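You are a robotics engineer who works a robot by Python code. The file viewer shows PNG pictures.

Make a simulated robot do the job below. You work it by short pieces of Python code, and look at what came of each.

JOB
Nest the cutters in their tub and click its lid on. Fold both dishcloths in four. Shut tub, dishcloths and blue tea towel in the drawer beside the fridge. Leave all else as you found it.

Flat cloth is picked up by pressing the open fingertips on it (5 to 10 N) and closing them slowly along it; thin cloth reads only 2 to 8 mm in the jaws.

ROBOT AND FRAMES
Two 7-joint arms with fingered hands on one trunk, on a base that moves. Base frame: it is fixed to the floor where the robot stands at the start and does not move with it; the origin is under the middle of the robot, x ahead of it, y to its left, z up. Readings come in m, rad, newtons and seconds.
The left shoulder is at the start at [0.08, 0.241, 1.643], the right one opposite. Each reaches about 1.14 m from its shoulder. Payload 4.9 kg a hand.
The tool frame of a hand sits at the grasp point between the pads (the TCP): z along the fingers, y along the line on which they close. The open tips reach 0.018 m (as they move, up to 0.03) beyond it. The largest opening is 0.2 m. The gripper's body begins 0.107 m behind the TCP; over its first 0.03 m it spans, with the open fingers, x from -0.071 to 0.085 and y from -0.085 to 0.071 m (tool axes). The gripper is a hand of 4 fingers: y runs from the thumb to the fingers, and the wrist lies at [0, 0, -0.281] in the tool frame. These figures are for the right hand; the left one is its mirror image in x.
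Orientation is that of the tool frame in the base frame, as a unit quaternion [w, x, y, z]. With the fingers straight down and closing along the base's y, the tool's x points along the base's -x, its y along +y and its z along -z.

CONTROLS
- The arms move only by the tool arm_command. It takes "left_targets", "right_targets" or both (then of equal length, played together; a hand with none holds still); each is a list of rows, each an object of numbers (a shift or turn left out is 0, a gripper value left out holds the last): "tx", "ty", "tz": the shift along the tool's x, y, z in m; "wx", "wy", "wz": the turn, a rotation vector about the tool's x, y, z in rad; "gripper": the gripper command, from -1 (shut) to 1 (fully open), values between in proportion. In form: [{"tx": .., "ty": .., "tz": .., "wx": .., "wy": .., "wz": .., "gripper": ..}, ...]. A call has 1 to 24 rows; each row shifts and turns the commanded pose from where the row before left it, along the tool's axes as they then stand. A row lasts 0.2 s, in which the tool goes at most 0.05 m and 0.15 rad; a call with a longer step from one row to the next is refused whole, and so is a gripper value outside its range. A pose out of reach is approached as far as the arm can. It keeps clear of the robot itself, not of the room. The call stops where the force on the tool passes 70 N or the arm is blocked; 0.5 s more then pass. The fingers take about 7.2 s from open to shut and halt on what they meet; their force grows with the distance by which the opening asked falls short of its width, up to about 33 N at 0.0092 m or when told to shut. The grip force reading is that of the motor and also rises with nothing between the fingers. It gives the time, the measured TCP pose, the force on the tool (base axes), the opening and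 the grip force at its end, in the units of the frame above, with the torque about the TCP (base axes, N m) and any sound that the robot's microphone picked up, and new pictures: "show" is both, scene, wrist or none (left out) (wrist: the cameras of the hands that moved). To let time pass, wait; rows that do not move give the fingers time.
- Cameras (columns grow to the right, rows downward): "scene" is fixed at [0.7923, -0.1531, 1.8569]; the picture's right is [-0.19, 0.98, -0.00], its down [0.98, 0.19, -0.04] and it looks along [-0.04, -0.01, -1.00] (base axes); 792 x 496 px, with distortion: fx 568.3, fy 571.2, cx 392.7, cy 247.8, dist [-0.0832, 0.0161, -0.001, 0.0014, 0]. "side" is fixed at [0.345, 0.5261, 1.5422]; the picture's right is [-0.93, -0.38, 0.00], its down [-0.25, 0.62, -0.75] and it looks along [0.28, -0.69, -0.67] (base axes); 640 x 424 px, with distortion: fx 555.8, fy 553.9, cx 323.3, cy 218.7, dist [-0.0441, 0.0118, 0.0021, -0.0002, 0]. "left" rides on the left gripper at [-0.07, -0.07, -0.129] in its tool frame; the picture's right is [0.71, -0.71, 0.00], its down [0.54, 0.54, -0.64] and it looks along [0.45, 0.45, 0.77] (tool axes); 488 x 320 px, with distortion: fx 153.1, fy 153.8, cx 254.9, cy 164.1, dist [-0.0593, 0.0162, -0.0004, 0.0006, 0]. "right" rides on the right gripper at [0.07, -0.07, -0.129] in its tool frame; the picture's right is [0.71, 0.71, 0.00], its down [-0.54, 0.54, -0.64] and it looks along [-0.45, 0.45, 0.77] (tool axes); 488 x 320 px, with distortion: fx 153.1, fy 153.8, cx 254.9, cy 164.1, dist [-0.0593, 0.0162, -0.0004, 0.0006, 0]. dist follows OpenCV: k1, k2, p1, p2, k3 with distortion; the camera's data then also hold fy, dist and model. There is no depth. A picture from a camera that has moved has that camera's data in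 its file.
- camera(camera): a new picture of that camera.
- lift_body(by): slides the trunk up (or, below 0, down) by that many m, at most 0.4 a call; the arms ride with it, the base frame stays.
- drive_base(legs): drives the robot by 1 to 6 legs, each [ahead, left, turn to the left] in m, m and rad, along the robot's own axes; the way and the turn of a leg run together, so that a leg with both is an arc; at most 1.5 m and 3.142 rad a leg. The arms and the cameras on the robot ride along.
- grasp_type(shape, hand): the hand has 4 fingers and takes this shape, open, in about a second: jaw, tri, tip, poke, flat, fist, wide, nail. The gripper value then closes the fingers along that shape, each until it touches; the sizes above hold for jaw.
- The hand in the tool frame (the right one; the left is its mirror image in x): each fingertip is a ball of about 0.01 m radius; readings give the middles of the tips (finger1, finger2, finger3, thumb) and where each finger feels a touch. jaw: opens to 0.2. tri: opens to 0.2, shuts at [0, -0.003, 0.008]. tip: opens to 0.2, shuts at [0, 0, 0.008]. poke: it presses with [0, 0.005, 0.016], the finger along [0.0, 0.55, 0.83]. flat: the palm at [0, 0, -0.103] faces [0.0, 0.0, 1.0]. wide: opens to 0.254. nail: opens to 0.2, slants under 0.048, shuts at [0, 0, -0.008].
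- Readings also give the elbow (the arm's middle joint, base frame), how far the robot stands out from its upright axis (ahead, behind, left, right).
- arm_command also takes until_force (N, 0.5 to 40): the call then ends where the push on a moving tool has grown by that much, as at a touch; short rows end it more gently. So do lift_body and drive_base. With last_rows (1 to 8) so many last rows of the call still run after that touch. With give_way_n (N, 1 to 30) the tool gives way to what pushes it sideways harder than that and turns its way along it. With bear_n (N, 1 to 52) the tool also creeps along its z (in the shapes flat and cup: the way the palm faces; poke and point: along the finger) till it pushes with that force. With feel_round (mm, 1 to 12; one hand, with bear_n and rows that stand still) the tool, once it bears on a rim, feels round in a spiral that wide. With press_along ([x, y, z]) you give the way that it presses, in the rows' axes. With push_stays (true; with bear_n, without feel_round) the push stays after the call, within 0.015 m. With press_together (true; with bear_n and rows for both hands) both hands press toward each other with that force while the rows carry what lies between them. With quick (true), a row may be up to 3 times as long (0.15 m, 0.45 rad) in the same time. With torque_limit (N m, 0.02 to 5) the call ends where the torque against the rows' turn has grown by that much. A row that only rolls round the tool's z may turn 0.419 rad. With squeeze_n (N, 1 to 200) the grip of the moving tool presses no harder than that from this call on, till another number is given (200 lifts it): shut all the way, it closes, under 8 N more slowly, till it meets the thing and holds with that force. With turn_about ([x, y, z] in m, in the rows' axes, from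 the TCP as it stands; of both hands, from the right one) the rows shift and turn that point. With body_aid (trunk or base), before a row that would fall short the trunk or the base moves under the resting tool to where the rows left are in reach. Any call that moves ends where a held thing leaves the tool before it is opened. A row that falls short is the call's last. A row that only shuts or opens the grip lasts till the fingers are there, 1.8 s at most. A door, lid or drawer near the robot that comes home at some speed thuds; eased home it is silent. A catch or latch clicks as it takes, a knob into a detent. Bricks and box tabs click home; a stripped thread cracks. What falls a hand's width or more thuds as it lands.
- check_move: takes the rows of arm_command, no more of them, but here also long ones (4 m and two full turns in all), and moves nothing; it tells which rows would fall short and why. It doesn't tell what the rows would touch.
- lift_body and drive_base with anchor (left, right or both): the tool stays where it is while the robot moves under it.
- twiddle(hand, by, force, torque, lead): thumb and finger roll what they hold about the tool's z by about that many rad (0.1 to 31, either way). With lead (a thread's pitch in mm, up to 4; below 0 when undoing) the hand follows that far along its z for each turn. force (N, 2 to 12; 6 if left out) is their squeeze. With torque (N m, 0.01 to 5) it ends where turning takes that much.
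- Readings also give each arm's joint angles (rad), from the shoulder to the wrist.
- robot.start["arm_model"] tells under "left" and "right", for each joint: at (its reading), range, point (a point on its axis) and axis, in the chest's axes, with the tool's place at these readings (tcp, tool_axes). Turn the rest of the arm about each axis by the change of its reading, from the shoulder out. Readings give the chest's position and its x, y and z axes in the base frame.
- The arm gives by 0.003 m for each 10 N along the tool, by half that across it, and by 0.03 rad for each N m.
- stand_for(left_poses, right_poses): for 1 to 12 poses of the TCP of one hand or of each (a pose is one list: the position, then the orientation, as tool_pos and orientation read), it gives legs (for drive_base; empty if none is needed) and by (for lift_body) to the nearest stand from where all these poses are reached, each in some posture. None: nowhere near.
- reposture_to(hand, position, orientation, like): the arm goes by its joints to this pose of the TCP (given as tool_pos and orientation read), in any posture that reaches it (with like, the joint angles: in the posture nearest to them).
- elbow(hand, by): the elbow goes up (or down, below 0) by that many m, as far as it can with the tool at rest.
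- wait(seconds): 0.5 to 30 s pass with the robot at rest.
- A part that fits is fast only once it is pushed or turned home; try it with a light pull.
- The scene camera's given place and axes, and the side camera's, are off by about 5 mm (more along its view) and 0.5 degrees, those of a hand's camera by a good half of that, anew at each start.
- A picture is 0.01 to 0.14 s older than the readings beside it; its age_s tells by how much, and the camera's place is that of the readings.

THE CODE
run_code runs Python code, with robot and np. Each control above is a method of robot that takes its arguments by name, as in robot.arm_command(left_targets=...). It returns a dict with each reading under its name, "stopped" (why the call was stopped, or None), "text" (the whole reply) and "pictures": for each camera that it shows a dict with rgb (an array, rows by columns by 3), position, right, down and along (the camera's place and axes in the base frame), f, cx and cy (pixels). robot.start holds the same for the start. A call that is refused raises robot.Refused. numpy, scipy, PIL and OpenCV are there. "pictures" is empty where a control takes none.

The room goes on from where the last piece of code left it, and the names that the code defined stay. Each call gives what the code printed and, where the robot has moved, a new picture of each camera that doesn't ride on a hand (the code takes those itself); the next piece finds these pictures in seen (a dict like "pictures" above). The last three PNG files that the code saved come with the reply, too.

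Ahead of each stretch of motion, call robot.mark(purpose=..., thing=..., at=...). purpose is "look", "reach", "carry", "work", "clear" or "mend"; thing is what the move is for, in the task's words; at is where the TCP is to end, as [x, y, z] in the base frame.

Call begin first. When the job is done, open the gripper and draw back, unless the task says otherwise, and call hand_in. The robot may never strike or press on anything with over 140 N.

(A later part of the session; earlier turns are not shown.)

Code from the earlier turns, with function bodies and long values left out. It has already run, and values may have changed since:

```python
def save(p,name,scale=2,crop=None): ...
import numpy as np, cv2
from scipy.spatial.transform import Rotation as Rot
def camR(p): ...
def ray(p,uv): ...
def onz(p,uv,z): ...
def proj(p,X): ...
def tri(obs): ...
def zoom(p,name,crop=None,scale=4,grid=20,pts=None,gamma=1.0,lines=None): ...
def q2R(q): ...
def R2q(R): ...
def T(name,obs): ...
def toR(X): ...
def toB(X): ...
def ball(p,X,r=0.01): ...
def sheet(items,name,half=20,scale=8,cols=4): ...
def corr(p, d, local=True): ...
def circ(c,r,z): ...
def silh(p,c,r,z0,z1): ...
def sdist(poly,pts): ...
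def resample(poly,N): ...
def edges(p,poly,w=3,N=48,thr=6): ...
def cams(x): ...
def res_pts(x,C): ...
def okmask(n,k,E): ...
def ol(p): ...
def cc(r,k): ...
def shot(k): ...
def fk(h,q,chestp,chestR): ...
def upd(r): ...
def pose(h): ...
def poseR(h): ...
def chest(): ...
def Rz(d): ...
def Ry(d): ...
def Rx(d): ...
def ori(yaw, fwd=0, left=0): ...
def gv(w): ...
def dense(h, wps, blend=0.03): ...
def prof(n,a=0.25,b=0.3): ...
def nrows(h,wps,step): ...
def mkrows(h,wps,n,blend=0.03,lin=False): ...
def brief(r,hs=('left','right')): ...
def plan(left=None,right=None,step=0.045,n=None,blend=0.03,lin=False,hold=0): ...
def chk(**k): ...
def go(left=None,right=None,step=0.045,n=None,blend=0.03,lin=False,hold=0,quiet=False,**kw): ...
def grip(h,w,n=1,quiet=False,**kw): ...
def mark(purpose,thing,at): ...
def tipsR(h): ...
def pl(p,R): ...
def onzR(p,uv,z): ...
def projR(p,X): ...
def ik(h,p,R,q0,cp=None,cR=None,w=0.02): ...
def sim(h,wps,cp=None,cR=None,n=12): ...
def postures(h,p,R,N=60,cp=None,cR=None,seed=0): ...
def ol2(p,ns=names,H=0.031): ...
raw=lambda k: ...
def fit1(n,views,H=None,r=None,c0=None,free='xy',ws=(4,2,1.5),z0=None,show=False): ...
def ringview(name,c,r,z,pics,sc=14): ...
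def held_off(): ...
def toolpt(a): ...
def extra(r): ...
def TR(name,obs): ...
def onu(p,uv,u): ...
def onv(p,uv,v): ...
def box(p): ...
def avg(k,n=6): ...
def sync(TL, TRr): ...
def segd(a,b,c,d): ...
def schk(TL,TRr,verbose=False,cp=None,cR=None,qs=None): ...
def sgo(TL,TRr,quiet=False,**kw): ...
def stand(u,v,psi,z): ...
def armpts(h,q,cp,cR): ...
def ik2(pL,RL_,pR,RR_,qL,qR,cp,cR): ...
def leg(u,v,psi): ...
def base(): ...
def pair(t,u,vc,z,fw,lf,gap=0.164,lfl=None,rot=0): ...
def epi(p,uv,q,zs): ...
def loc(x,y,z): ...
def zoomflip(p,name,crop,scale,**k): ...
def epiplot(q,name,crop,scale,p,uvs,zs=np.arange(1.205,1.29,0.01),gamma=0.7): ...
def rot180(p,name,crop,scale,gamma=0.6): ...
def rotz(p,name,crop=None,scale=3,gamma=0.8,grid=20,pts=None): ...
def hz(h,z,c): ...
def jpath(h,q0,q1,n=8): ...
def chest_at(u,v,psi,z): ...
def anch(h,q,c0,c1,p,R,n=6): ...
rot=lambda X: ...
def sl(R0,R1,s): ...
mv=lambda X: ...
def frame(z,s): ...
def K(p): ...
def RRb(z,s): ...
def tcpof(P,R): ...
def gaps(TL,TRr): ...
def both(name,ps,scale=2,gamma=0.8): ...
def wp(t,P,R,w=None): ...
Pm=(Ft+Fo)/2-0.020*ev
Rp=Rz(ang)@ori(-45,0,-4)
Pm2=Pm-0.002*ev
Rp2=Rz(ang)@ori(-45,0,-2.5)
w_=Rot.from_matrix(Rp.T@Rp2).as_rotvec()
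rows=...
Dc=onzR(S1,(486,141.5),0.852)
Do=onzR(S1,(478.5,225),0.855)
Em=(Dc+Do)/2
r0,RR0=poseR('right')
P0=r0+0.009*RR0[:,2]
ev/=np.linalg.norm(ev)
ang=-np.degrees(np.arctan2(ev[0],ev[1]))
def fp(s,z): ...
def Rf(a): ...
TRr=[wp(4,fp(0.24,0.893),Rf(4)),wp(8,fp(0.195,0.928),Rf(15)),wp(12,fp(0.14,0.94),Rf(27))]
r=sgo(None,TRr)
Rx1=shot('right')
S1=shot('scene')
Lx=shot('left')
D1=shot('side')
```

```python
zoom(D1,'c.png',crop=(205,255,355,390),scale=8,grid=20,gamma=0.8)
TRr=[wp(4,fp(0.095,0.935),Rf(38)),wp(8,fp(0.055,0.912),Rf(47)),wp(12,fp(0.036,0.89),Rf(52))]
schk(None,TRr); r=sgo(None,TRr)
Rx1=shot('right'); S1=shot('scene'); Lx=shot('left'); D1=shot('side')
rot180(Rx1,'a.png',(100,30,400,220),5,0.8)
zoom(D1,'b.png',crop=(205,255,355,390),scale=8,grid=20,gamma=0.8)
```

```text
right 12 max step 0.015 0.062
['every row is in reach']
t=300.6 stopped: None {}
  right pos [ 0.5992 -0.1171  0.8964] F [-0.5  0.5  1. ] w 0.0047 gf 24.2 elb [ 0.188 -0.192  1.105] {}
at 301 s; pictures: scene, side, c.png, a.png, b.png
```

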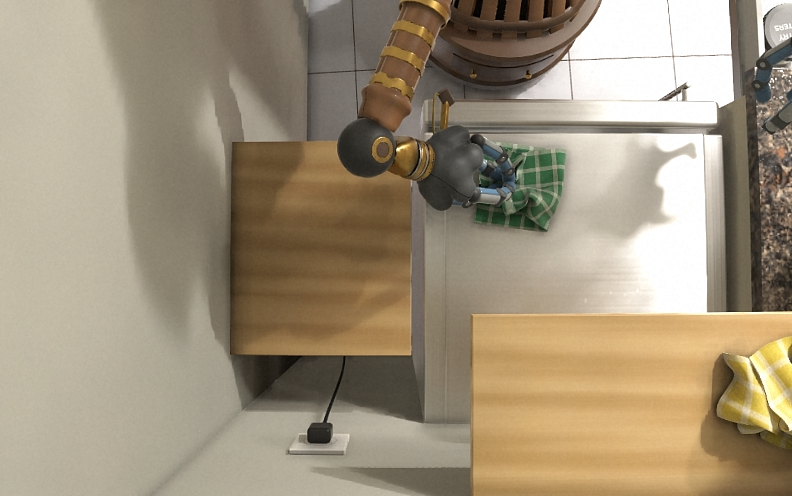

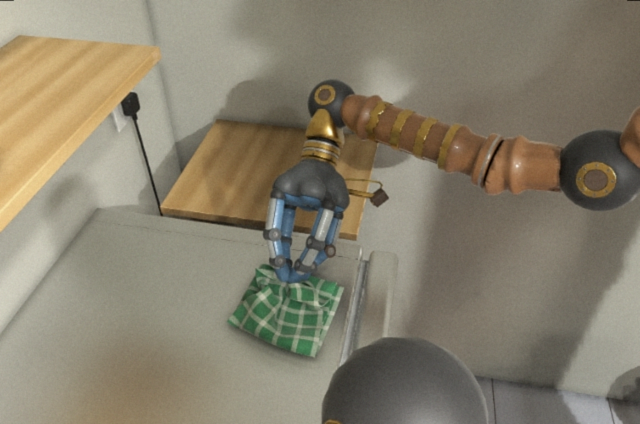

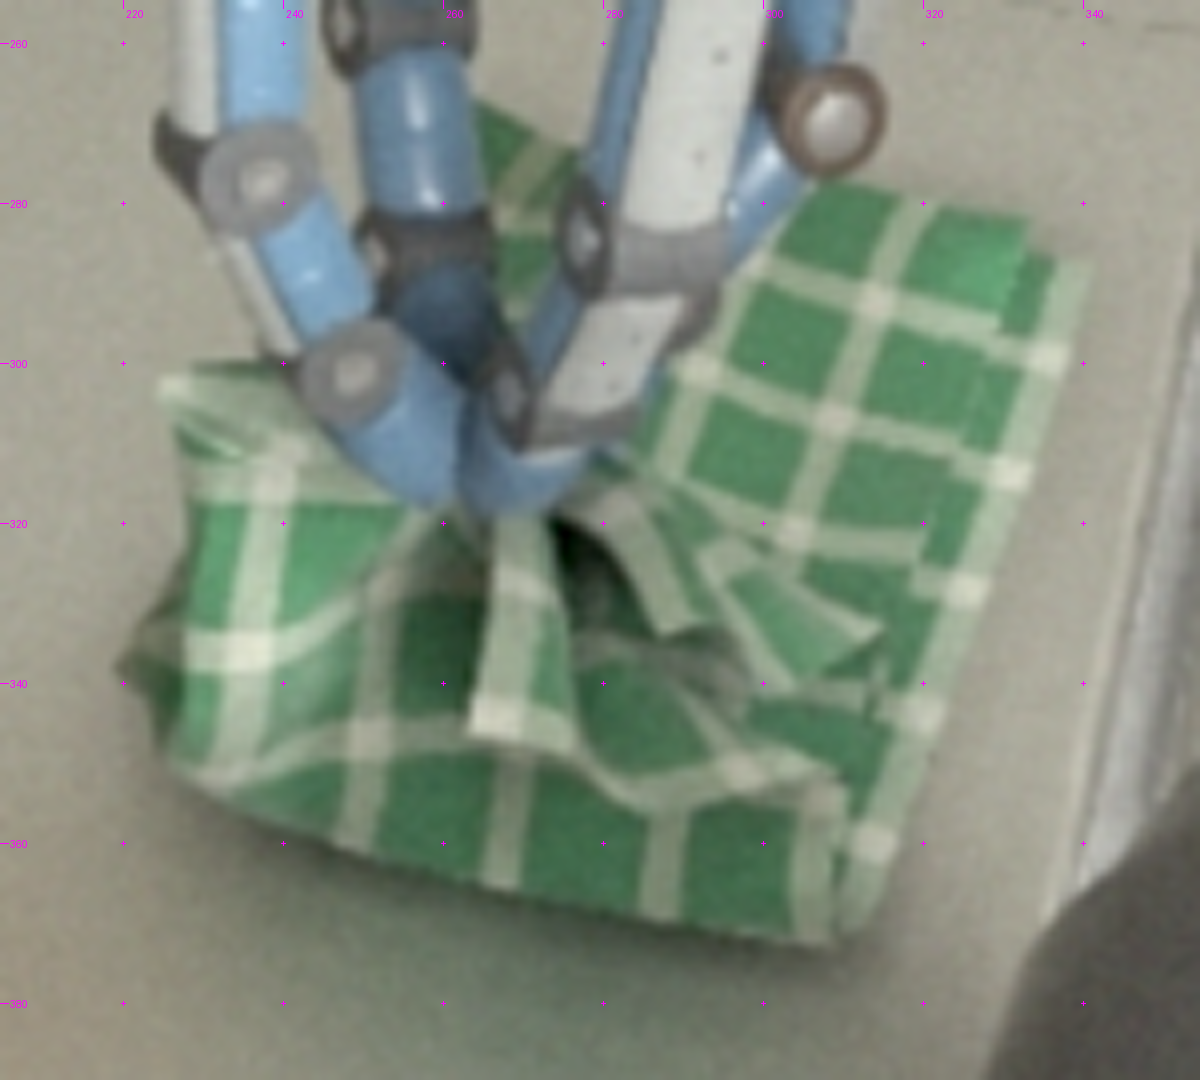

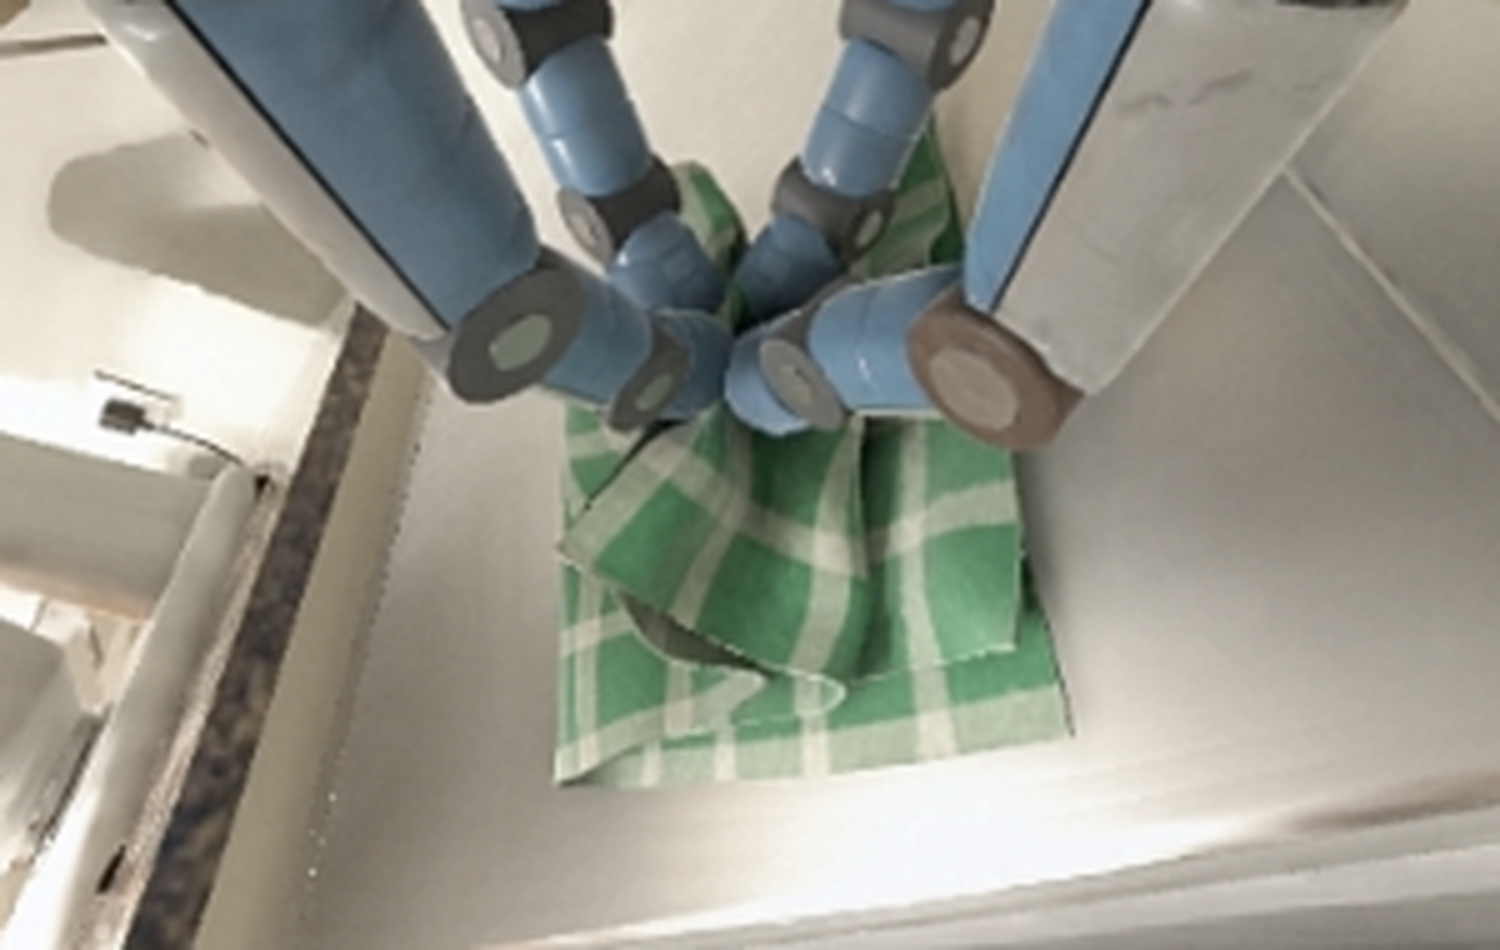

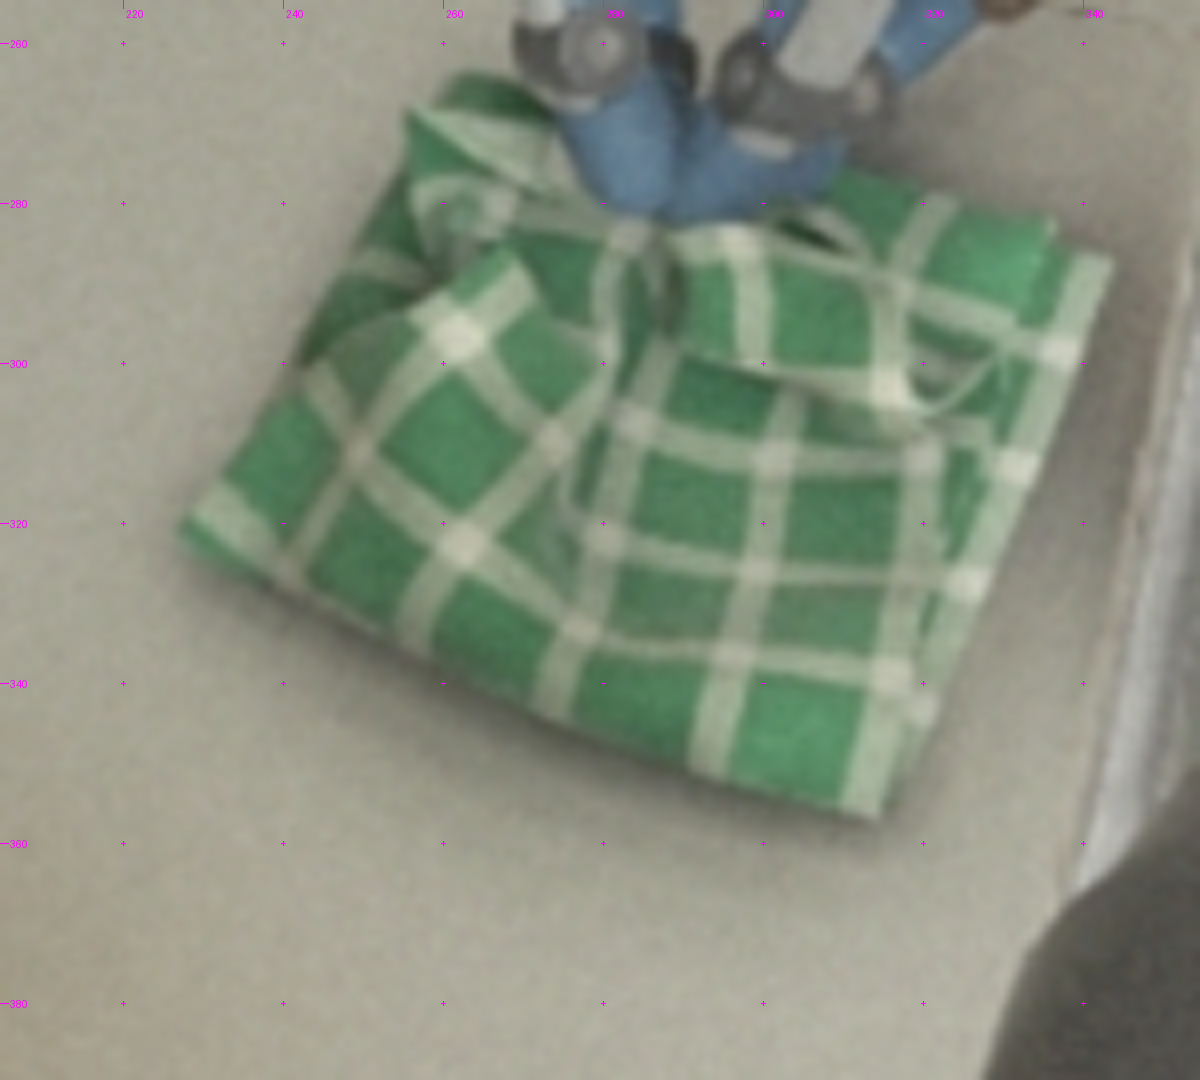

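```python
r0,RR0=poseR('right')
TRr=[(7,r0+[0,-0.008,0.004],RR0,0.04),(11,r0+[0,-0.06,0.03],RR0,0.04),(14,r0+[-0.01,-0.10,0.08],RR0,0.04)]
mark('clear','green dishcloth',list(TRr[-1][1]))
r=sgo(None,TRr)
Rx1=shot('right'); S1=avg('scene',3); D1=avg('side',3)
rot180(Rx1,'a.png',(200,30,420,200),6,0.8)
zoom(D1,'b.png',crop=(205,245,355,380),scale=8,grid=20,gamma=0.8)
zoom(S1,'c.png',crop=(460,125,590,245),scale=9,grid=10,gamma=0.9)
```

```text
t=305.0 stopped: None {}
  right pos [ 0.5893 -0.217   0.9764] F [-0.6  0.3  1.2] w 0.0388 gf 0.1 elb [ 0.199 -0.244  1.114] {}
at 305 s; pictures: scene, side, a.png, b.png, c.png
```

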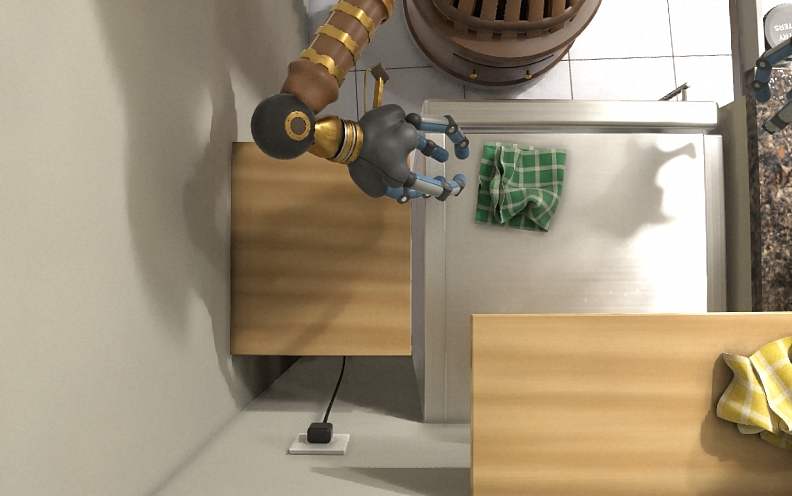

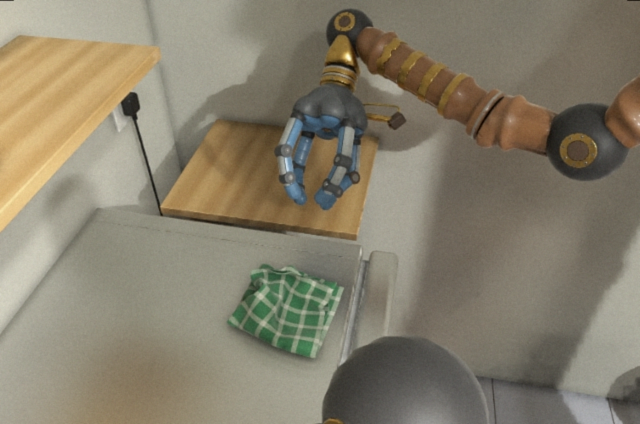

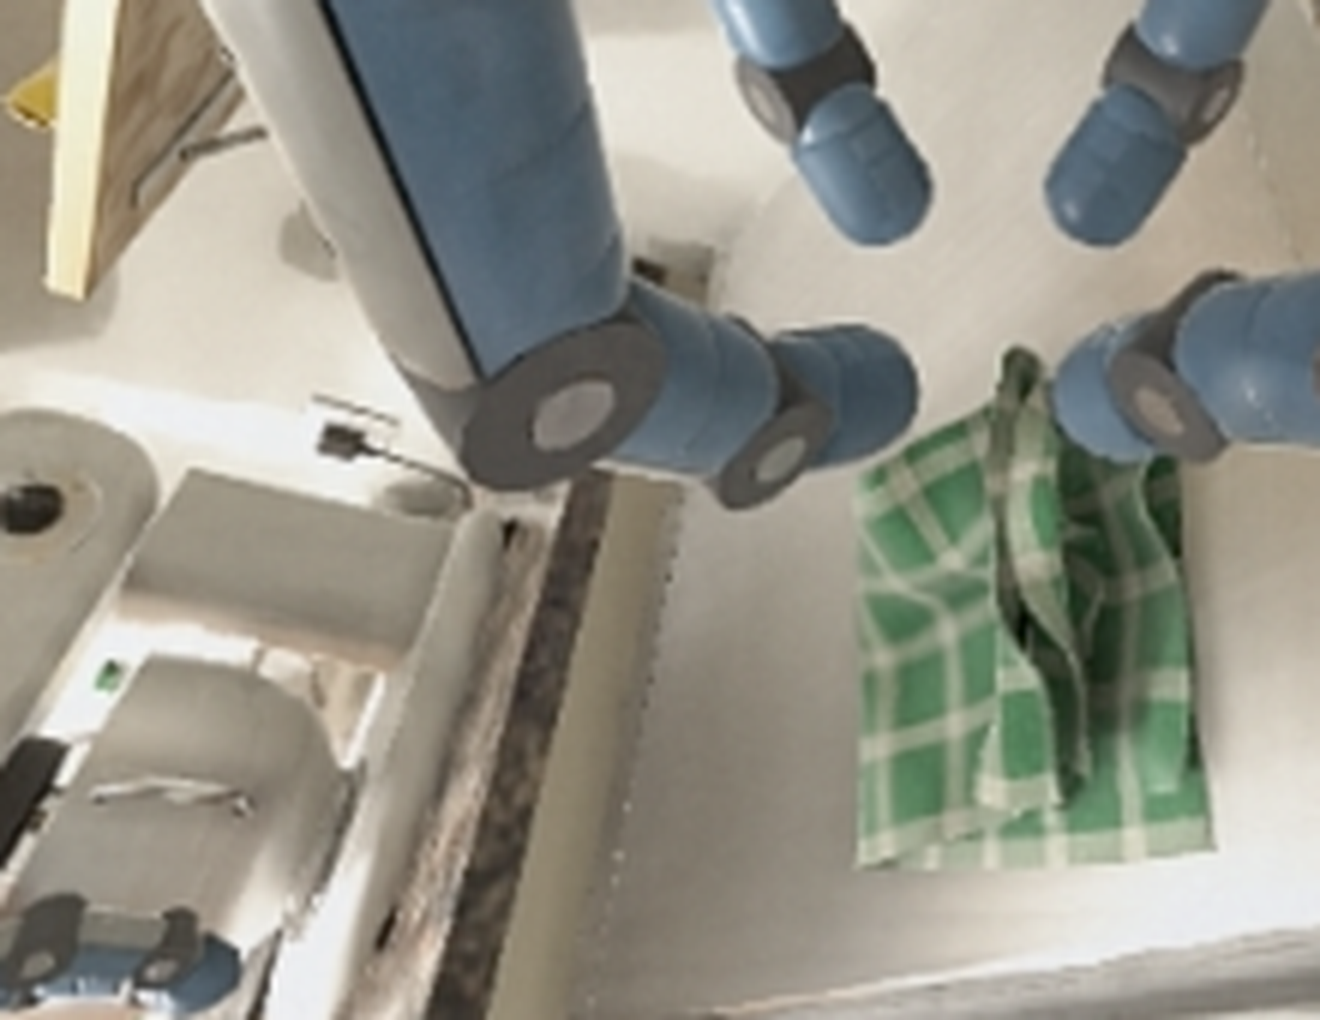

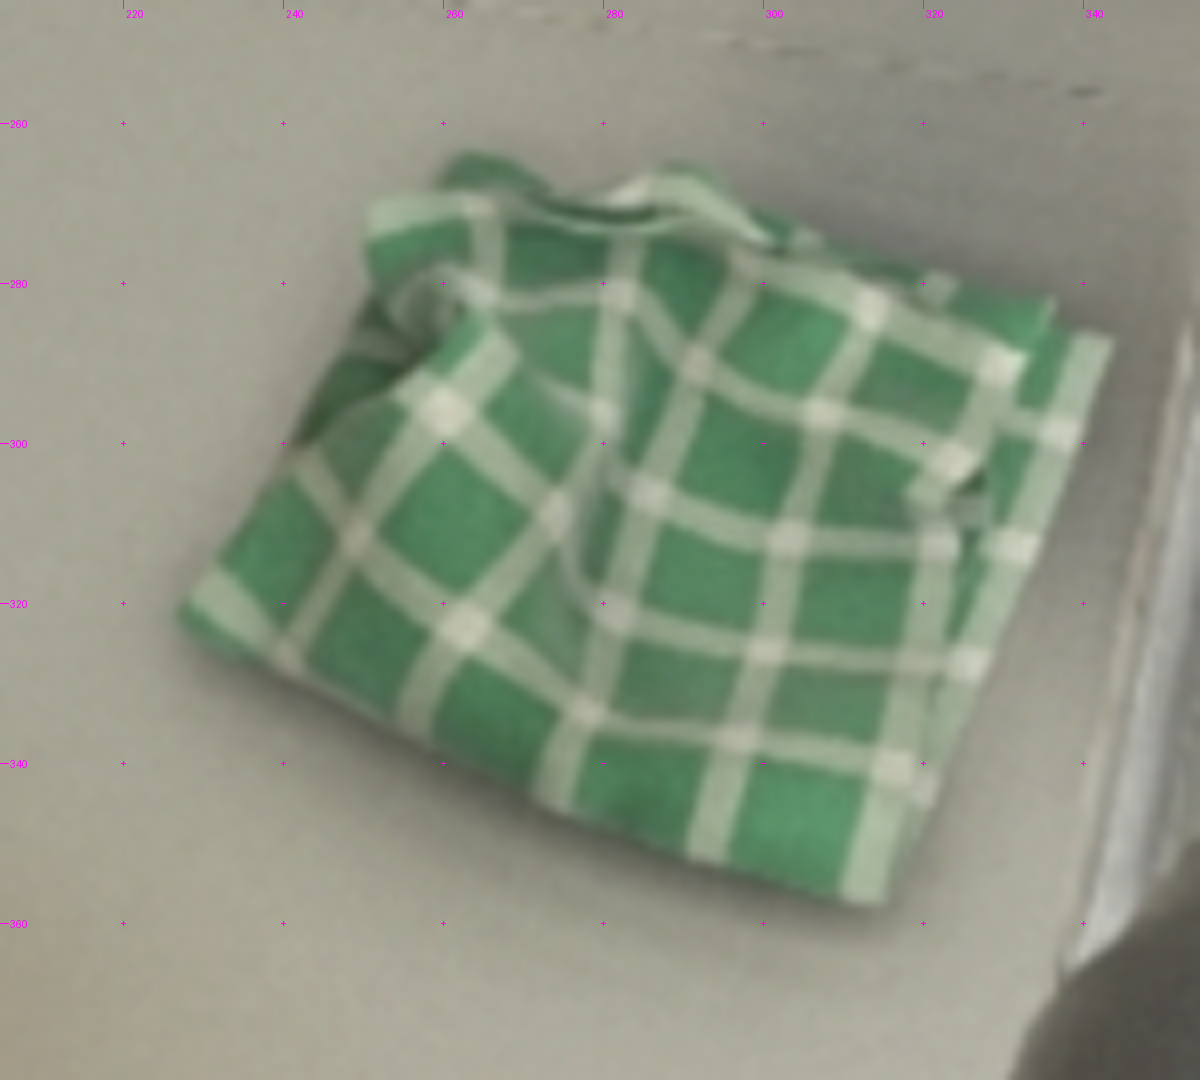

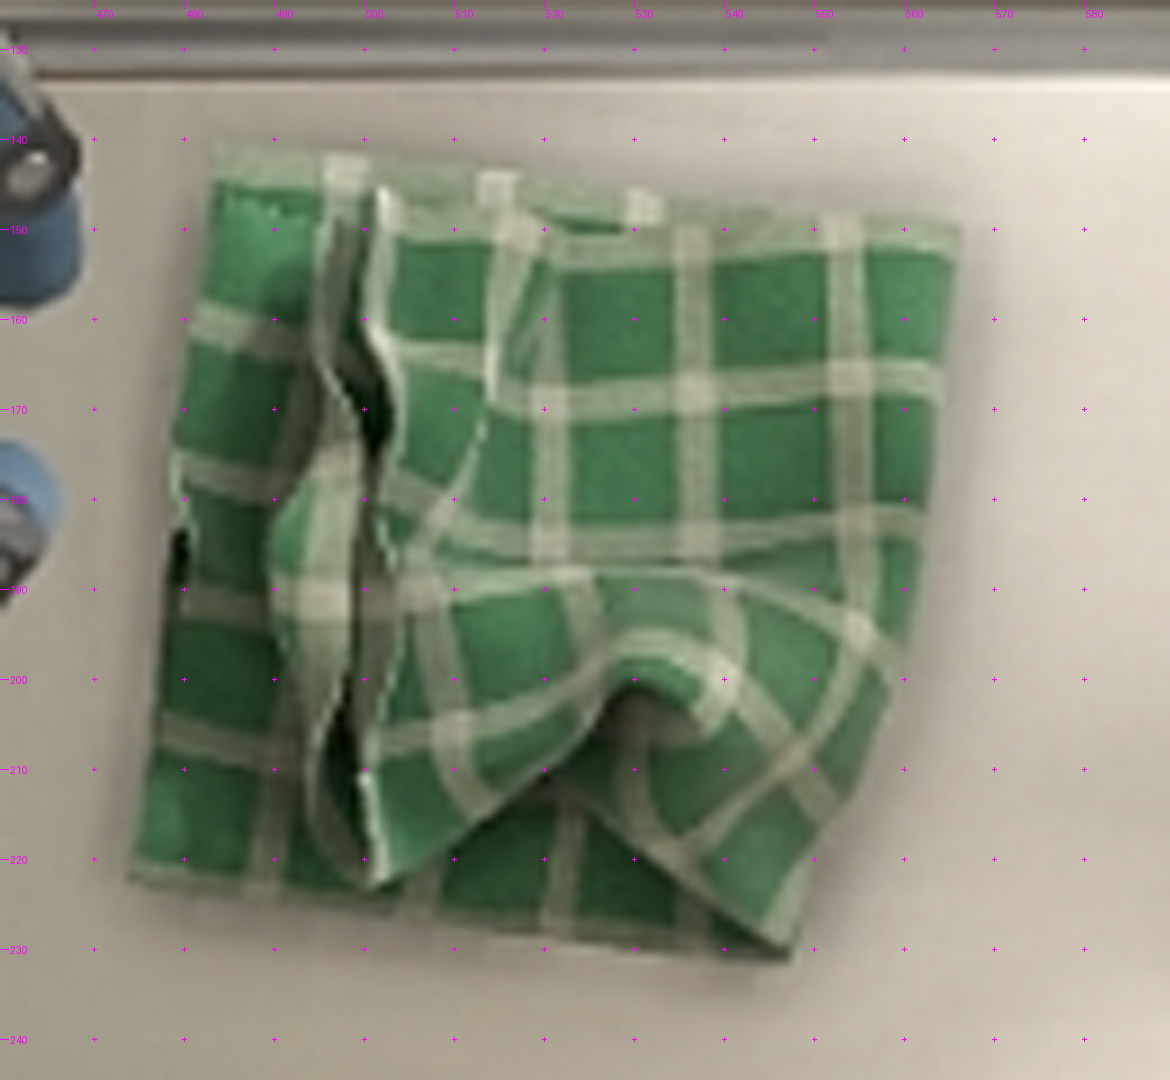

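```python
TR('near F',[(S1,(501.5,145.5)),(D1,(333,289))])
TR('far',[(S1,(501,222.5)),(D1,(251,270))])
TR('edge x',[(S1,(500.5,207.5)),(D1,(265,269.5))])
TR('edge m',[(S1,(503,190)),(D1,(283,273))])
TR('edge n',[(S1,(501,162)),(D1,(314,281))])
TR('kink',[(S1,(540,199)),(D1,(260,296))])
TR('cross',[(S1,(510,206)),(D1,(265,281))])
print('corners',[onzR(S1,p_,0.853).round(3) for p_ in [(483.5,140.5),(474,222),(566,149.5),(547.5,231)]])
print(poseR('right'))
```

```text
near F [ 0.5335 -0.1126  0.8752] [array([-0.2, -0.6]), array([-0.7,  0.1])]
far [ 0.6679 -0.1172  0.8845] [array([-0.3, -0.8]), array([-0.9,  0.1])]
edge x [ 0.6437 -0.1184  0.8899] [array([-0.1, -0.3]), array([-0.3,  0. ])]
edge m [ 0.6137 -0.1144  0.8926] [array([-0.2, -0.5]), array([-0.6,  0.1])]
edge n [ 0.5643 -0.1155  0.8839] [array([-0.2, -0.5]), array([-0.5,  0.1])]
kink [ 0.6316 -0.0537  0.9041] [array([0. , 0.1]), array([ 0.1, -0. ])]
cross [ 0.6398 -0.1008  0.8828] [array([-0.2, -0.6]), array([-0.7,  0.1])]
corners [array([ 0.521, -0.14 ,  0.853]), array([ 0.666, -0.159,  0.853]), array([0.537, 0.008, 0.853]), array([ 0.682, -0.028,  0.853])]
(array([ 0.5893, -0.217 ,  0.9764]), array([[-0.665 ,  0.7435,  0.0705],
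       [ 0.5   ,  0.373 ,  0.7816],
       [ 0.5548,  0.555 , -0.6198]]))
at 305 s; pictures: none, as the robot has not moved
```

```python
Rq=Rz(-6)@ori(-45,0,48); Pq=np.array([0.636,-0.114,0.885])
mark('mend','green dishcloth',list(Pq))
TRr=[wp(5,Pq-0.04*Rq[:,2]+[0,0,0.004],Rq,0.033),wp(9,Pq,Rq,0.033)]
TRr=[(t,p+0.003*R[:,2],R,w) for t,p,R,w in TRr]
r=sgo(None,TRr)
Rx1=shot('right'); D1=shot('side')
rot180(Rx1,'a.png',(170,70,340,220),7,0.8)
zoom(D1,'b.png',crop=(205,225,355,360),scale=7,grid=20,gamma=0.8)
```

```text
t=307.2 stopped: None {}
  right pos [ 0.6355 -0.1184  0.89  ] F [-0.3 -1.6  1.8] w 0.0327 gf 0.2 elb [ 0.211 -0.215  1.121] {}
at 308 s; pictures: scene, side, a.png, b.png
```

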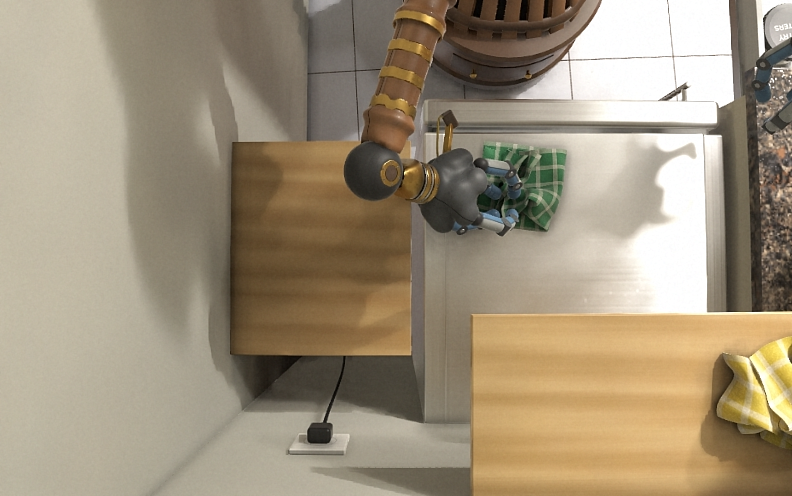

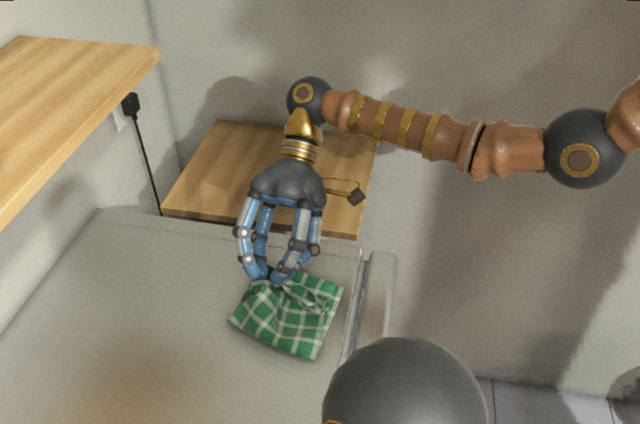

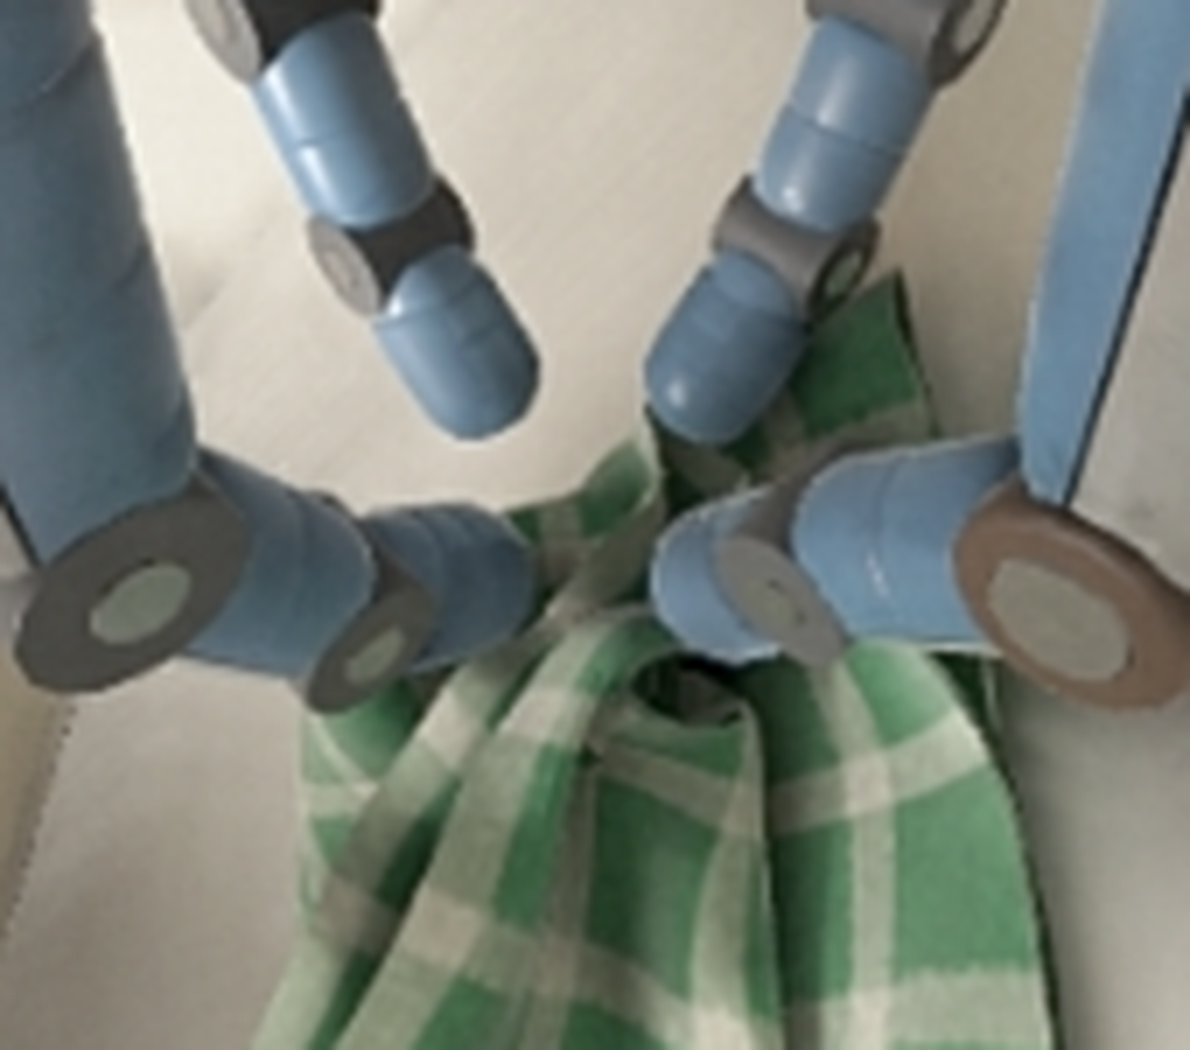

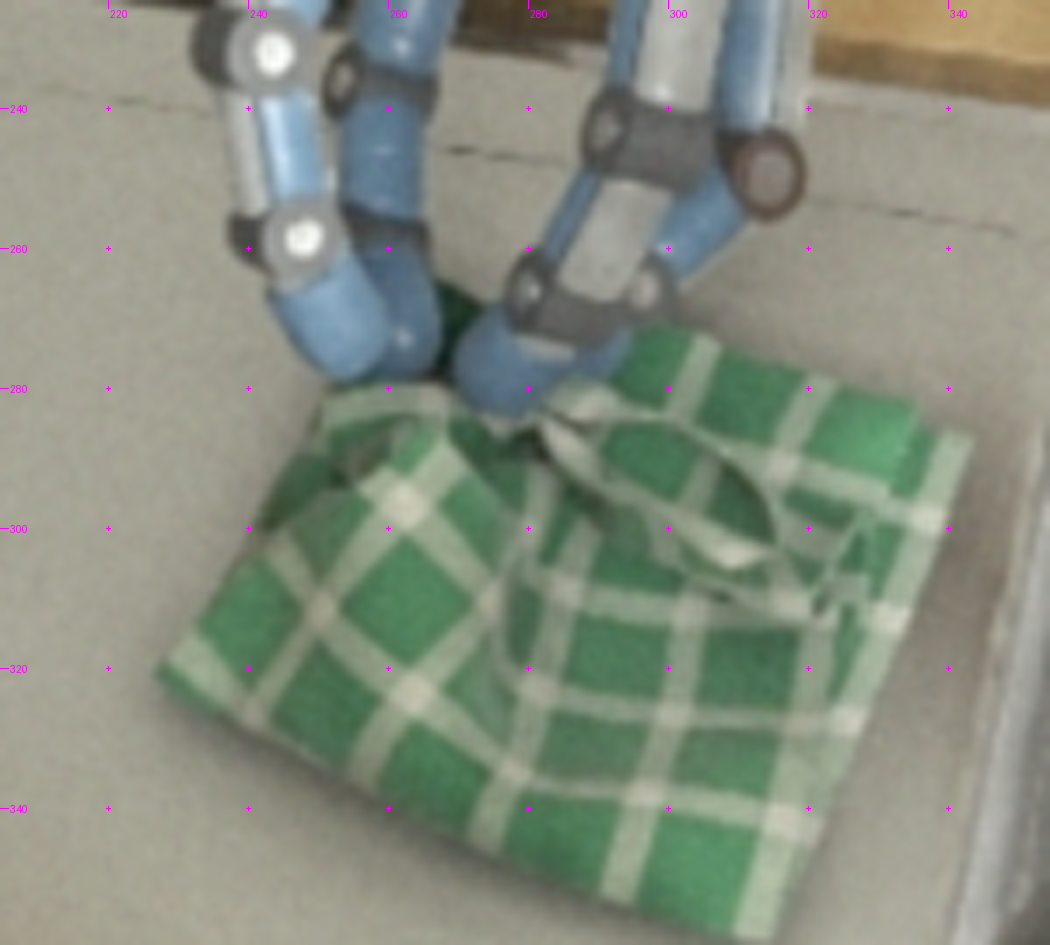

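```python
Rx1=avg('right',4); D1=avg('side',4); S1=avg('scene',3); tp=tipsR('right'); print(tp)
zoom(Rx1,'a.png',crop=(215,60,320,180),scale=10,grid=10,gamma=0.7)
zoom(D1,'b.png',crop=(235,260,335,325),scale=14,grid=10,gamma=0.8,pts=[projR(D1,t) for t in tp])
zoom(S1,'c.png',crop=(470,135,580,240),scale=10,grid=10,gamma=0.8)
```

```text
[[ 0.6189 -0.0982  0.8988]
 [ 0.6556 -0.1028  0.8981]
 [ 0.6531 -0.1265  0.8707]
 [ 0.6155 -0.1221  0.8716]]
at 308 s; pictures: a.png, b.png, c.png
```

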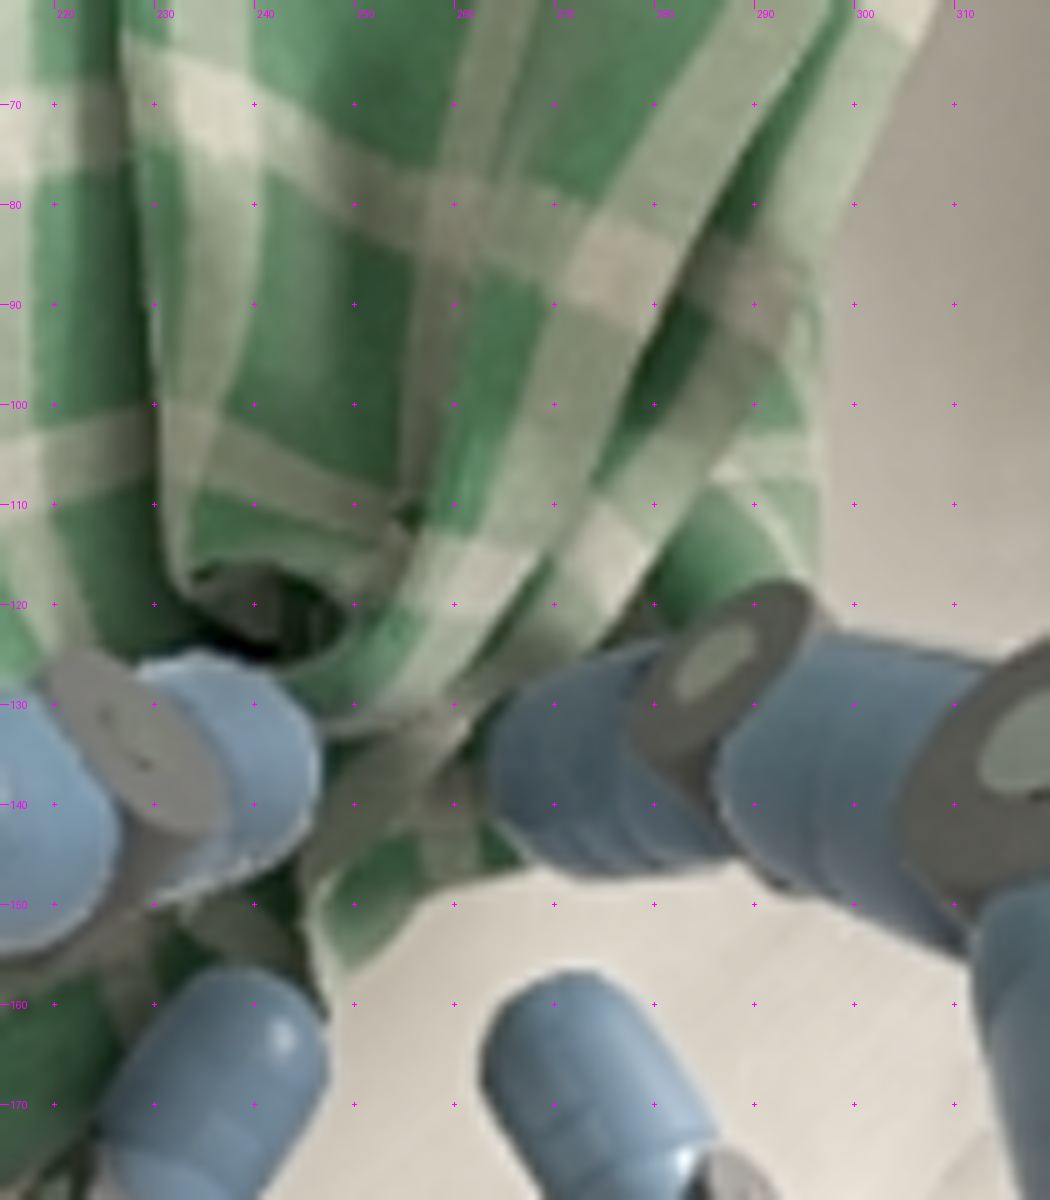

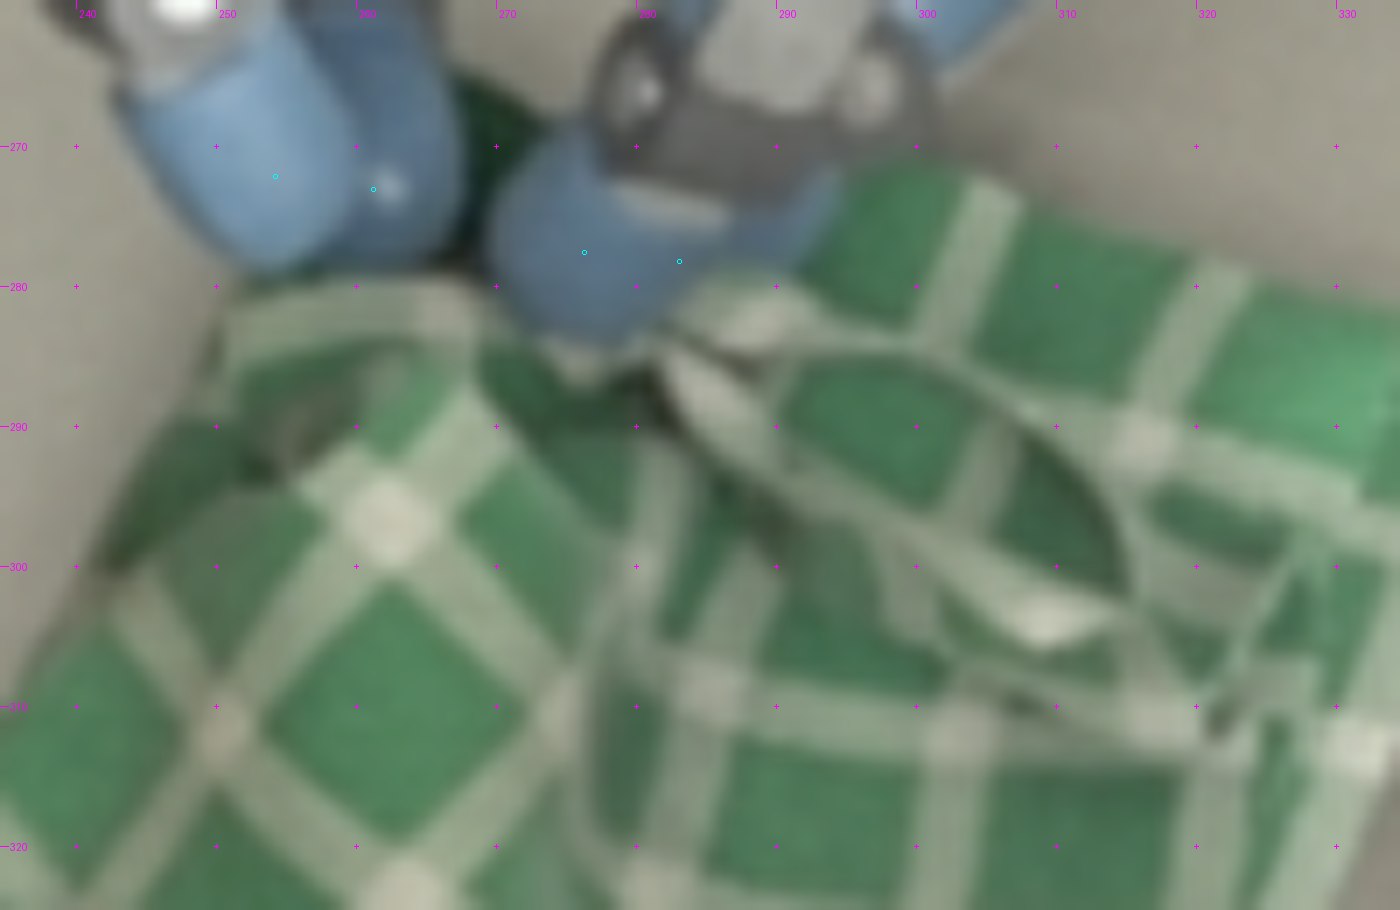

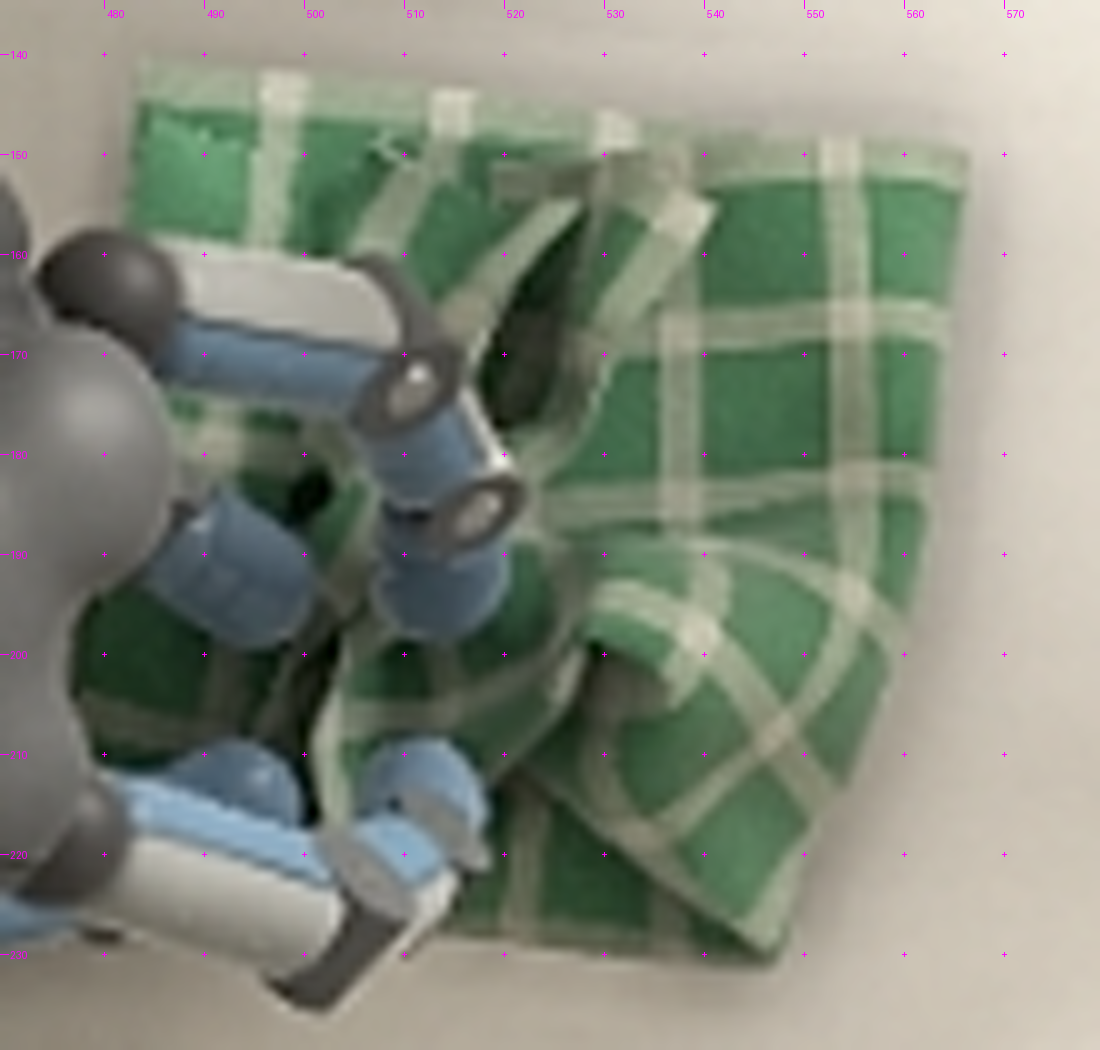

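```python
Rq=Rz(-6)@ori(-45,0,14); Pq=np.array([0.654,-0.103,0.872])
TRr=[wp(3,[0.645,-0.112,0.889],Rz(-6)@ori(-45,0,30),0.04),wp(7,Pq,Rq,0.04)]
TRr=[(t,p+0.003*R[:,2],R,w) for t,p,R,w in TRr]
r=sgo(None,TRr)
Rx1=shot('right'); D1=shot('side')
rot180(Rx1,'a.png',(170,70,340,220),7,0.8)
zoom(D1,'b.png',crop=(205,225,355,360),scale=7,grid=20,gamma=0.8)
```

```text
t=309.4 stopped: None {}
  right pos [ 0.6538 -0.1049  0.8802] F [ 0.2 -0.1  1. ] w 0.0403 gf 0.0 elb [ 0.227 -0.177  1.136] {}
at 310 s; pictures: scene, side, a.png, b.png
```

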